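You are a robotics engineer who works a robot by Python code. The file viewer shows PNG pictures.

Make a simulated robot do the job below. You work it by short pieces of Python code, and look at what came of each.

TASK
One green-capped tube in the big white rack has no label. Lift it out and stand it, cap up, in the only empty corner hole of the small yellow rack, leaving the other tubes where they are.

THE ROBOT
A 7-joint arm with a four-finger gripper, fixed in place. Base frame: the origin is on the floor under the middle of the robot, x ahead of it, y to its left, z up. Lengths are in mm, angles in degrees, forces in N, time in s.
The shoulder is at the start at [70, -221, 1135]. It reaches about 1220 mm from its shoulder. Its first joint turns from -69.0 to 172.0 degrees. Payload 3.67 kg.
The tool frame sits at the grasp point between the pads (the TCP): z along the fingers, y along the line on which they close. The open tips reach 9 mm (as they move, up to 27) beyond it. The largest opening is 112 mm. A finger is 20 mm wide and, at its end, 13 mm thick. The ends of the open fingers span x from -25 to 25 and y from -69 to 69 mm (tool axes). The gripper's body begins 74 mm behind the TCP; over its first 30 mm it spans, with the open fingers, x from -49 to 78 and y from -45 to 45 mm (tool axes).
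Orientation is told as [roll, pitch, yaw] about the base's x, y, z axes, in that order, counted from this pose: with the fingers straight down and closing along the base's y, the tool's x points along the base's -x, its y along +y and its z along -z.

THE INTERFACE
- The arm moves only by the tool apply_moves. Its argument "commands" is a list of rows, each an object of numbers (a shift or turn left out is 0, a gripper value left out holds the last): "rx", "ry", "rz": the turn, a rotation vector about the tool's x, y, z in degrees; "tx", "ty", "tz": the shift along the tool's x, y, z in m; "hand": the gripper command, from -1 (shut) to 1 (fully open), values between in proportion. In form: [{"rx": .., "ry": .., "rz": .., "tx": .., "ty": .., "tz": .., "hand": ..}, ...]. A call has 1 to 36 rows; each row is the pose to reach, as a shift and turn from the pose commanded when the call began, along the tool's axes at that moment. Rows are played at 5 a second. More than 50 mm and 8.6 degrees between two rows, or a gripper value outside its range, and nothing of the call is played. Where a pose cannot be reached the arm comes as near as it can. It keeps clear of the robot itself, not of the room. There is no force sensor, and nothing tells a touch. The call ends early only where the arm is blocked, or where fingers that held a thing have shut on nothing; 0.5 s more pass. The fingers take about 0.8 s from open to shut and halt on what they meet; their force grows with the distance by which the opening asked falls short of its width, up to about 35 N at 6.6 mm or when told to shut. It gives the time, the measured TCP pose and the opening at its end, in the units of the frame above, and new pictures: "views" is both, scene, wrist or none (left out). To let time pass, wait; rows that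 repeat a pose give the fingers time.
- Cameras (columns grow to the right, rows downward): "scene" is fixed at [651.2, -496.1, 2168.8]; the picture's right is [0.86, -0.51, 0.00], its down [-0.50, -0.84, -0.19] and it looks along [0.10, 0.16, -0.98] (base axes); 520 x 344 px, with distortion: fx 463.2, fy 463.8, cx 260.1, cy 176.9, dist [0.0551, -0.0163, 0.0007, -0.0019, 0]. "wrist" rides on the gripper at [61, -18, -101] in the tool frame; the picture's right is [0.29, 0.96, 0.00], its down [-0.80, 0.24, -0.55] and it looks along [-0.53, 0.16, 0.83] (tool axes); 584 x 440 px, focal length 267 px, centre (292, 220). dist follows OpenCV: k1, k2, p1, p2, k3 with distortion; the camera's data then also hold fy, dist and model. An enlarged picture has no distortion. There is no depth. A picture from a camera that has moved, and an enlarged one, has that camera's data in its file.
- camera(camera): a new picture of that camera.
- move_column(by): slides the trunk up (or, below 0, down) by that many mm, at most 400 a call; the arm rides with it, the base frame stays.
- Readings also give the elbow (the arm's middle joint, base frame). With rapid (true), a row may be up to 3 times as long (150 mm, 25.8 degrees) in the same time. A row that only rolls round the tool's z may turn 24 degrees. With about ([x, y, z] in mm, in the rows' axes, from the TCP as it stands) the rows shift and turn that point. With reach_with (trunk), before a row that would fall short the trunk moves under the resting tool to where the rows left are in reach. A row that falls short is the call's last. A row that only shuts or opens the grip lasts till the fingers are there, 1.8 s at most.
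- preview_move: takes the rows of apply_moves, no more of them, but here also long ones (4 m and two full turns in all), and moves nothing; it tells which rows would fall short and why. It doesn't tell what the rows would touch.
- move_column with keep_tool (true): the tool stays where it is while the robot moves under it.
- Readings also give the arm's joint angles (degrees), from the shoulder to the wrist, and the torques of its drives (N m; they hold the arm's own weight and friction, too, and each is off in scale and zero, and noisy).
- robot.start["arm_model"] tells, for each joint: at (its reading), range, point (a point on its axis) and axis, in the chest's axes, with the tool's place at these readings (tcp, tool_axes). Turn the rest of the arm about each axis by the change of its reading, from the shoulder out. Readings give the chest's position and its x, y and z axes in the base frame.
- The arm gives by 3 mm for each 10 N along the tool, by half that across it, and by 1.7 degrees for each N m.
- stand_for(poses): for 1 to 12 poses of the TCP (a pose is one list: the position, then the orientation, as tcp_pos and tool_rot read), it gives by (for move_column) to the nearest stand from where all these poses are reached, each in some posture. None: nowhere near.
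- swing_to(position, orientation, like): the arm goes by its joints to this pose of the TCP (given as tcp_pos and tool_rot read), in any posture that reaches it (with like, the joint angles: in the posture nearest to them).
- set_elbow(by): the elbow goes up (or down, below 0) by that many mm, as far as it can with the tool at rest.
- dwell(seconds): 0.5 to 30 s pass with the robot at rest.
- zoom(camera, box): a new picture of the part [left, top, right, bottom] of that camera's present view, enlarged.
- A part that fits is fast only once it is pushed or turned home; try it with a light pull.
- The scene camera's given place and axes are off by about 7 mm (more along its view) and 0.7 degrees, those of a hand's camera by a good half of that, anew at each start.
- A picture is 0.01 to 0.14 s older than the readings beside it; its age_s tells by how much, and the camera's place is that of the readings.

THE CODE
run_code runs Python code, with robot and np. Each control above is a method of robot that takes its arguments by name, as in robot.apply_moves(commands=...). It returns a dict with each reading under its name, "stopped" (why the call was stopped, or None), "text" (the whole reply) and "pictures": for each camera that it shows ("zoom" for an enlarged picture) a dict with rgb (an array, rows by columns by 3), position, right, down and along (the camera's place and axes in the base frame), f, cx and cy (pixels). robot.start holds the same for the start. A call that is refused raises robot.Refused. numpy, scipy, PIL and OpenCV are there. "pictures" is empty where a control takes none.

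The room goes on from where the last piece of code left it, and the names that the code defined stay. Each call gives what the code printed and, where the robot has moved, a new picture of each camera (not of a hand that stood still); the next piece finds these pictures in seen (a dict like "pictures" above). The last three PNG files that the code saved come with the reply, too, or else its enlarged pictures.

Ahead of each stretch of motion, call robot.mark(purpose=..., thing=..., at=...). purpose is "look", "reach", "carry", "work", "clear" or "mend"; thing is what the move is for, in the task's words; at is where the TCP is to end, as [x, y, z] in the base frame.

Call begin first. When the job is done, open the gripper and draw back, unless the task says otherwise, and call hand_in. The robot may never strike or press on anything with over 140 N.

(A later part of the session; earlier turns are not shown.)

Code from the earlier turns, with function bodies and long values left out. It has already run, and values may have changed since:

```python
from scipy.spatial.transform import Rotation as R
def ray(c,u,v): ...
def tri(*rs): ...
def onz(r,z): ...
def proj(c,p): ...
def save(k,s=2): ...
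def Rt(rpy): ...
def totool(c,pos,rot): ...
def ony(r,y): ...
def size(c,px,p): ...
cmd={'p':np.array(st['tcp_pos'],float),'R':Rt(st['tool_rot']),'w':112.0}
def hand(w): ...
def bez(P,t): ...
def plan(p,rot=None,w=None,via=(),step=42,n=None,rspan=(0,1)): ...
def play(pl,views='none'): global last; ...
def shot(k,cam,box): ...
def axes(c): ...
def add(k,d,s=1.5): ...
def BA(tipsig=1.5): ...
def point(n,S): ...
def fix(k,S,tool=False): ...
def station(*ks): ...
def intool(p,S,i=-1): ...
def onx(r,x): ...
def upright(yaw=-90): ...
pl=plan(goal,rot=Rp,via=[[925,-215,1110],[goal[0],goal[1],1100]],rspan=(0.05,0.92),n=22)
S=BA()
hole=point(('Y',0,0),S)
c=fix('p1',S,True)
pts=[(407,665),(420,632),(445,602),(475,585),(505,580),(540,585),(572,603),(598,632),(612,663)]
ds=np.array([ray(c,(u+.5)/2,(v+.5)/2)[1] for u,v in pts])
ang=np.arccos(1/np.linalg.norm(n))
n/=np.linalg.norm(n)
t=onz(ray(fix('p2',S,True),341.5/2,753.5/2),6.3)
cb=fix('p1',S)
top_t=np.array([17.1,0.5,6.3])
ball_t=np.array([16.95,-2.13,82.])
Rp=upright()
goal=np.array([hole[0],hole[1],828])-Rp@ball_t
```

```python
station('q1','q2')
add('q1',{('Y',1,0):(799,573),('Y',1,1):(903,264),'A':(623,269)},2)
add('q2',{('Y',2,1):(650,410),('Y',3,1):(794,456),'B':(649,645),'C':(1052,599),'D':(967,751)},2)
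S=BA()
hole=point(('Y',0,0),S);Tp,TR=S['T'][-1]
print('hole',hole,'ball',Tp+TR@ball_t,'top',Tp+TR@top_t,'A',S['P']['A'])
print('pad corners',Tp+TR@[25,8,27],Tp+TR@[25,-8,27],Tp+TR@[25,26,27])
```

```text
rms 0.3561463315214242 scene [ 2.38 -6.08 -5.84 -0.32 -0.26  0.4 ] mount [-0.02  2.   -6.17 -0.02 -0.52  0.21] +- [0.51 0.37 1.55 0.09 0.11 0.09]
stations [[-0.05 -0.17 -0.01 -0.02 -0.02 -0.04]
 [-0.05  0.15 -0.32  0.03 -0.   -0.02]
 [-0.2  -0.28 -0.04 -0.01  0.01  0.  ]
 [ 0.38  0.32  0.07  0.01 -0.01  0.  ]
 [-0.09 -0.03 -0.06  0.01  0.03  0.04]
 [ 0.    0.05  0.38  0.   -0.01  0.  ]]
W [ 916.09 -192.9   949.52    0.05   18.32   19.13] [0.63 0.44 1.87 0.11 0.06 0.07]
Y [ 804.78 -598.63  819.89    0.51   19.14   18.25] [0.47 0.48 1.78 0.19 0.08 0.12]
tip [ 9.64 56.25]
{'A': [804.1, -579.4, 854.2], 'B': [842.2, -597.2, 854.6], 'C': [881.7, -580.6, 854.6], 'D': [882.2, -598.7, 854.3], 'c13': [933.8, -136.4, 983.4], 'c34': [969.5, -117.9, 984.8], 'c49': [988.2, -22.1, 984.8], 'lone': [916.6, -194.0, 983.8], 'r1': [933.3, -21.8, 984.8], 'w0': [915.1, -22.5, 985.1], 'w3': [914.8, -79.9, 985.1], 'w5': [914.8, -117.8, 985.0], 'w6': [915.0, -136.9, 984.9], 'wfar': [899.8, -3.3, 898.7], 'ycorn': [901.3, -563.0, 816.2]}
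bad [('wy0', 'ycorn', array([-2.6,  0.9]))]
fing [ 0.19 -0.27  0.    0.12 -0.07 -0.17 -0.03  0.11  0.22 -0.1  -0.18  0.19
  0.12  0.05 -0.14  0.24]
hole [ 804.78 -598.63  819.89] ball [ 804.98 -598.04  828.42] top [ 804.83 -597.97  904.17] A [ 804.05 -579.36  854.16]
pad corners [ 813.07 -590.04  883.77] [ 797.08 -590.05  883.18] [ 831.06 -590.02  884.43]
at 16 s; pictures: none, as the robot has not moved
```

```python
goal=cmd['p']+[-0.2,-0.6,-49.4]
robot.mark(purpose='carry',thing='unlabelled green-capped tube',at=goal.tolist())
r=play(plan(goal,via=[cmd['p']+[-0.2,-0.6,-2]],n=8))
shot('r2','wrist',[240,40,480,220])
```

```text
time: 18.2
tcp_pos: [802.9, -616.0, 862.2]
tool_rot: [2.2, 0.0, -89.9]
width: 15.9
joint angles: [122.8, 14.2, -28.7, 77.4, 24.8, -46.5, 45.4]
joint torques: [46.23, -9.77, -5.27, -13.39, 0.23, -0.15, -0.03]
elbow: [508.4, -366.7, 1379.2]
joints allow a turn about the tool's z of: [150.0, -270.0]
trunk travel left (down, up): [-583.0, 257.0]
chest position: [0.9, 0.1, 1136.0]
chest axes: [[1.0, 0.0, -0.0002], [0.0, 1.0, 0.0007], [0.0002, -0.0007, 1.0]]
stopped None cmd [ 803.82 -616.34  860.59]
at 18 s; pictures: scene, wrist, r2.png
```

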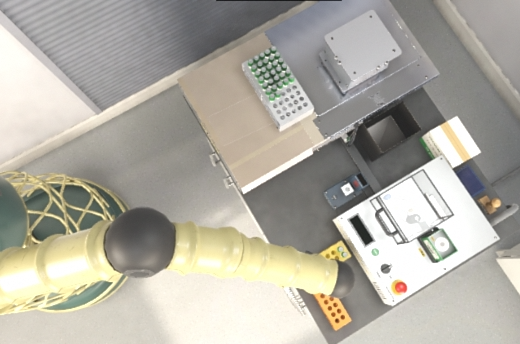

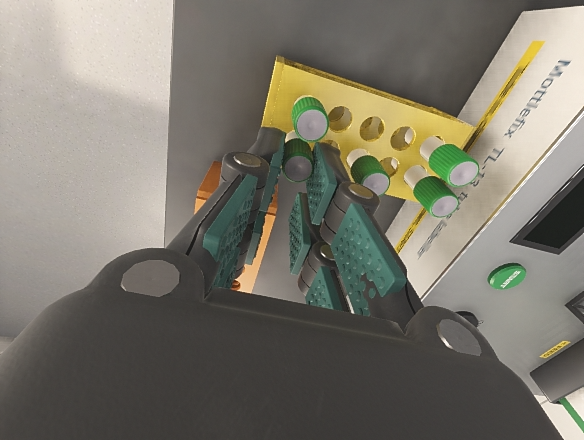

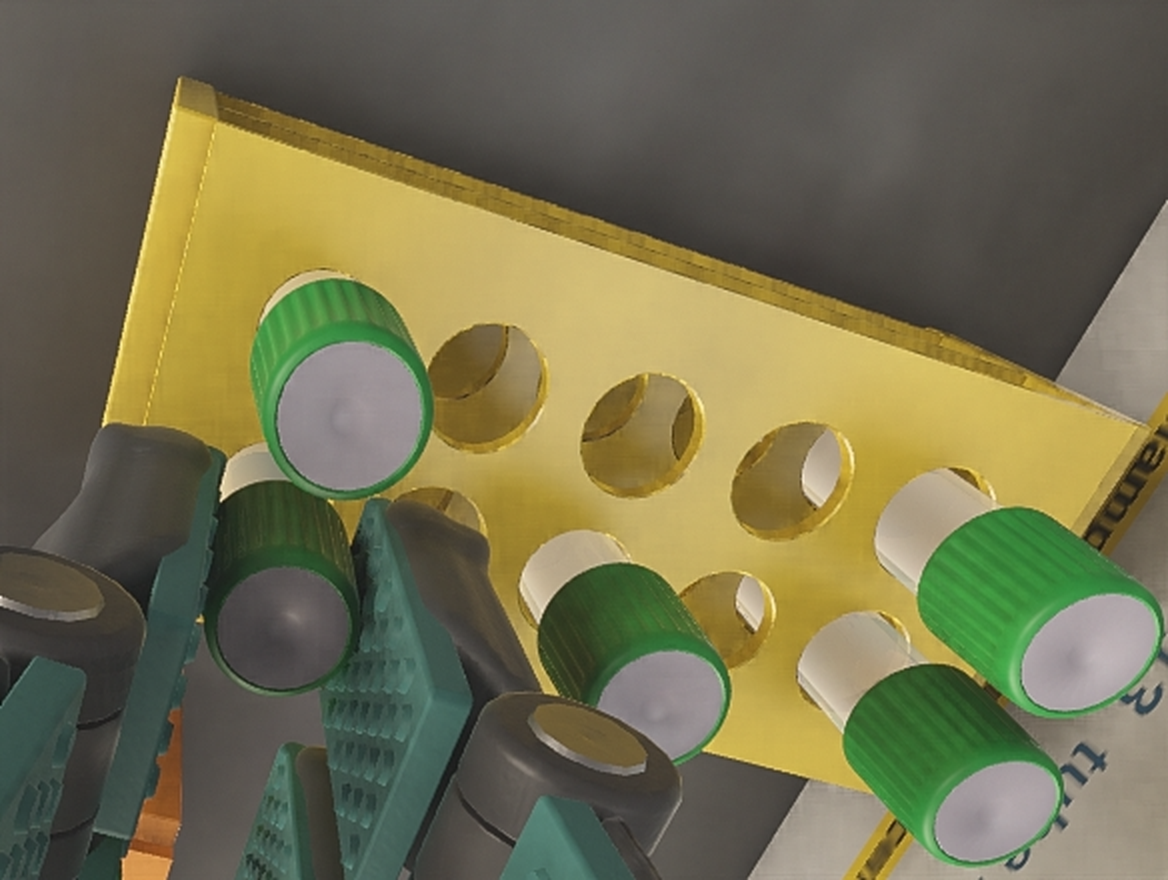

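```python
goal=cmd['p']+[-50,0,150]
robot.mark(purpose='clear',thing='unlabelled green-capped tube',at=goal.tolist())
rows,new,W=plan(goal,via=[cmd['p']+[0,0,70],cmd['p']+[0,0,120]],n=9)
for row,q in zip(rows,W):
    row['hand']=hand(np.interp(q[2]-cmd['p'][2],[45,145],[23,112]))
print(W-cmd['p'])
rows=[dict(hand=hand(23))]+rows;new['w']=112
r=play((rows,new,W))
c=robot.camera(camera='wrist')['pictures']['wrist']
u,v=proj(c,[838,-590,835])
shot('e1','wrist',[u-80,v-60,u+80,v+60])
shot('e2','scene',[230,35,330,135])
```

```text
[[ -0.     0.     5.03]
 [ -0.04   0.    19.52]
 [ -0.47   0.    41.71]
 [ -2.46   0.    68.86]
 [ -8.27   0.    97.2 ]
 [-19.75   0.   121.79]
 [-34.26   0.   138.5 ]
 [-45.74   0.   147.32]
 [-50.     0.   150.  ]]
time: 20.9
tcp_pos: [753.0, -615.7, 1010.4]
tool_rot: [2.4, 0.2, -89.9]
width: 111.9
joint angles: [136.3, 10.3, -34.9, 85.0, 23.0, -53.4, 43.7]
joint torques: [41.43, -12.95, -5.34, -15.06, 0.18, -0.18, -0.08]
elbow: [443.1, -334.3, 1481.9]
joints allow a turn about the tool's z of: [150.0, -270.0]
trunk travel left (down, up): [-583.0, 257.0]
chest position: [1.1, 0.2, 1135.3]
chest axes: [[1.0, 0.0001, -0.0003], [-0.0001, 1.0, 0.0005], [0.0003, -0.0005, 1.0]]
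stopped None cmd [ 753.82 -616.34 1010.59]
at 21 s; pictures: scene, wrist, e1.png, e2.png
```

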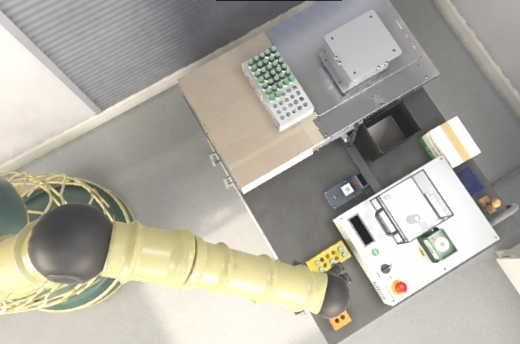

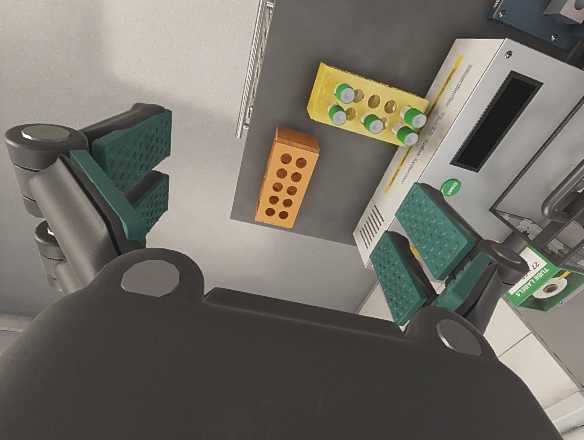

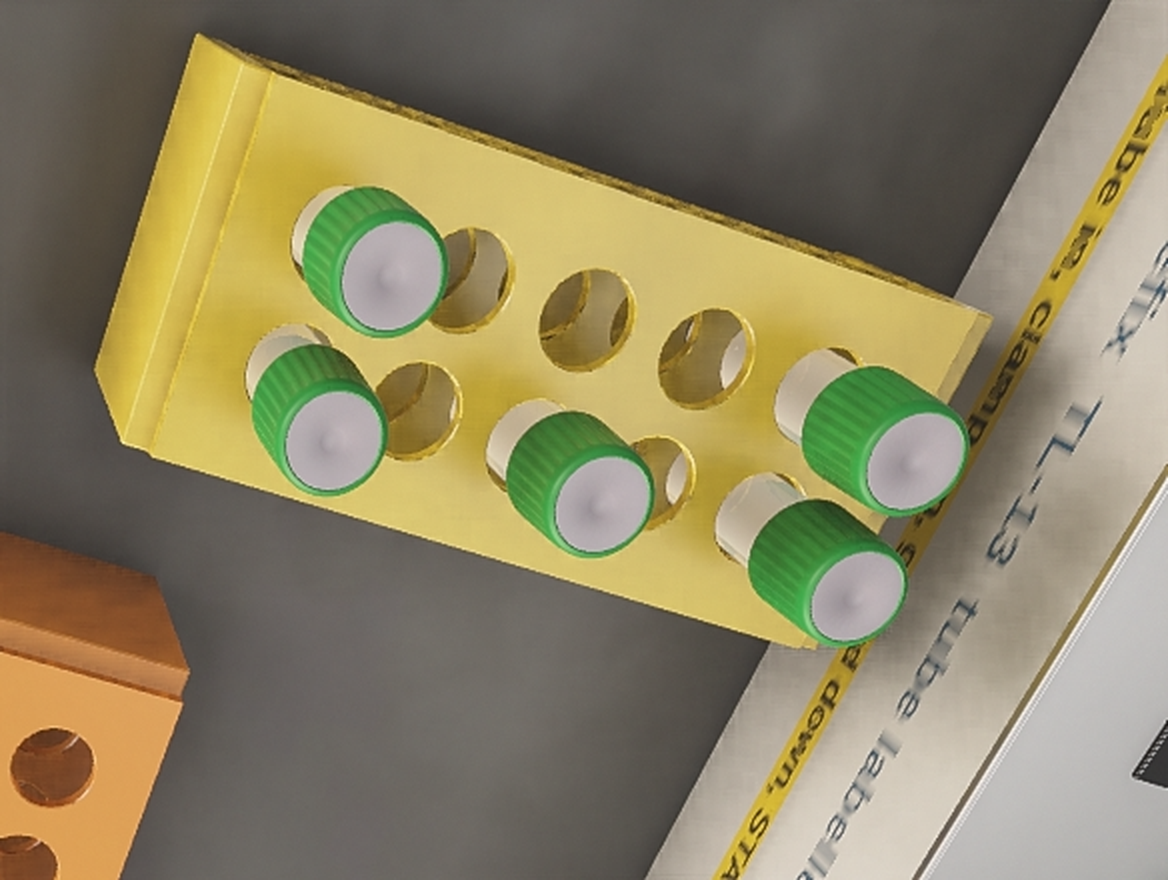

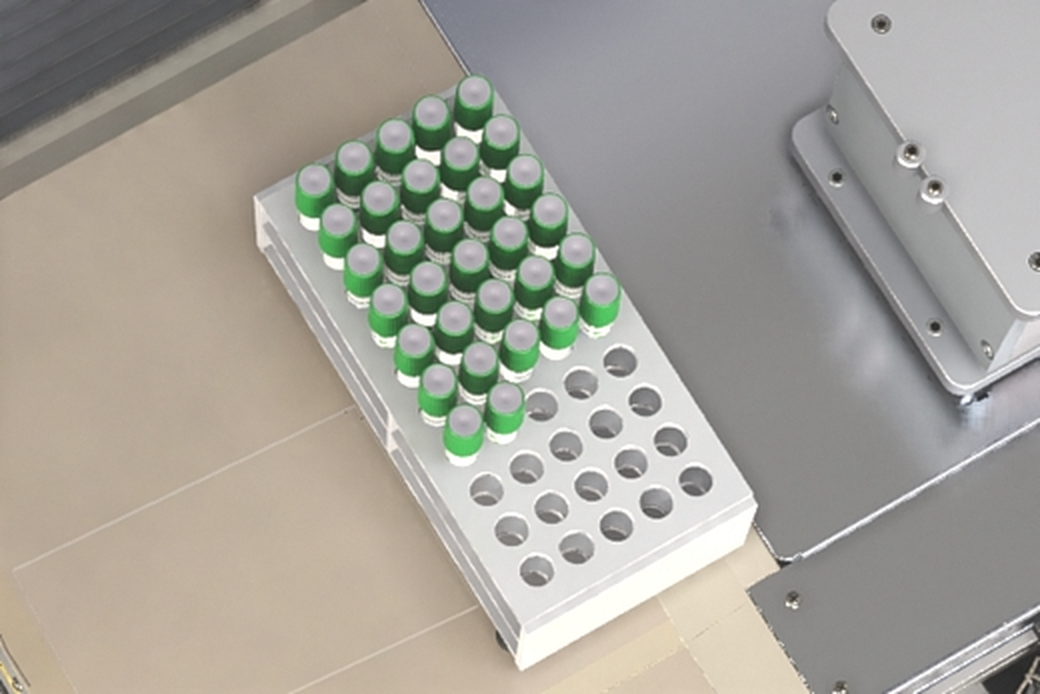

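Request:
hand_in()

```text
Handed in.
```

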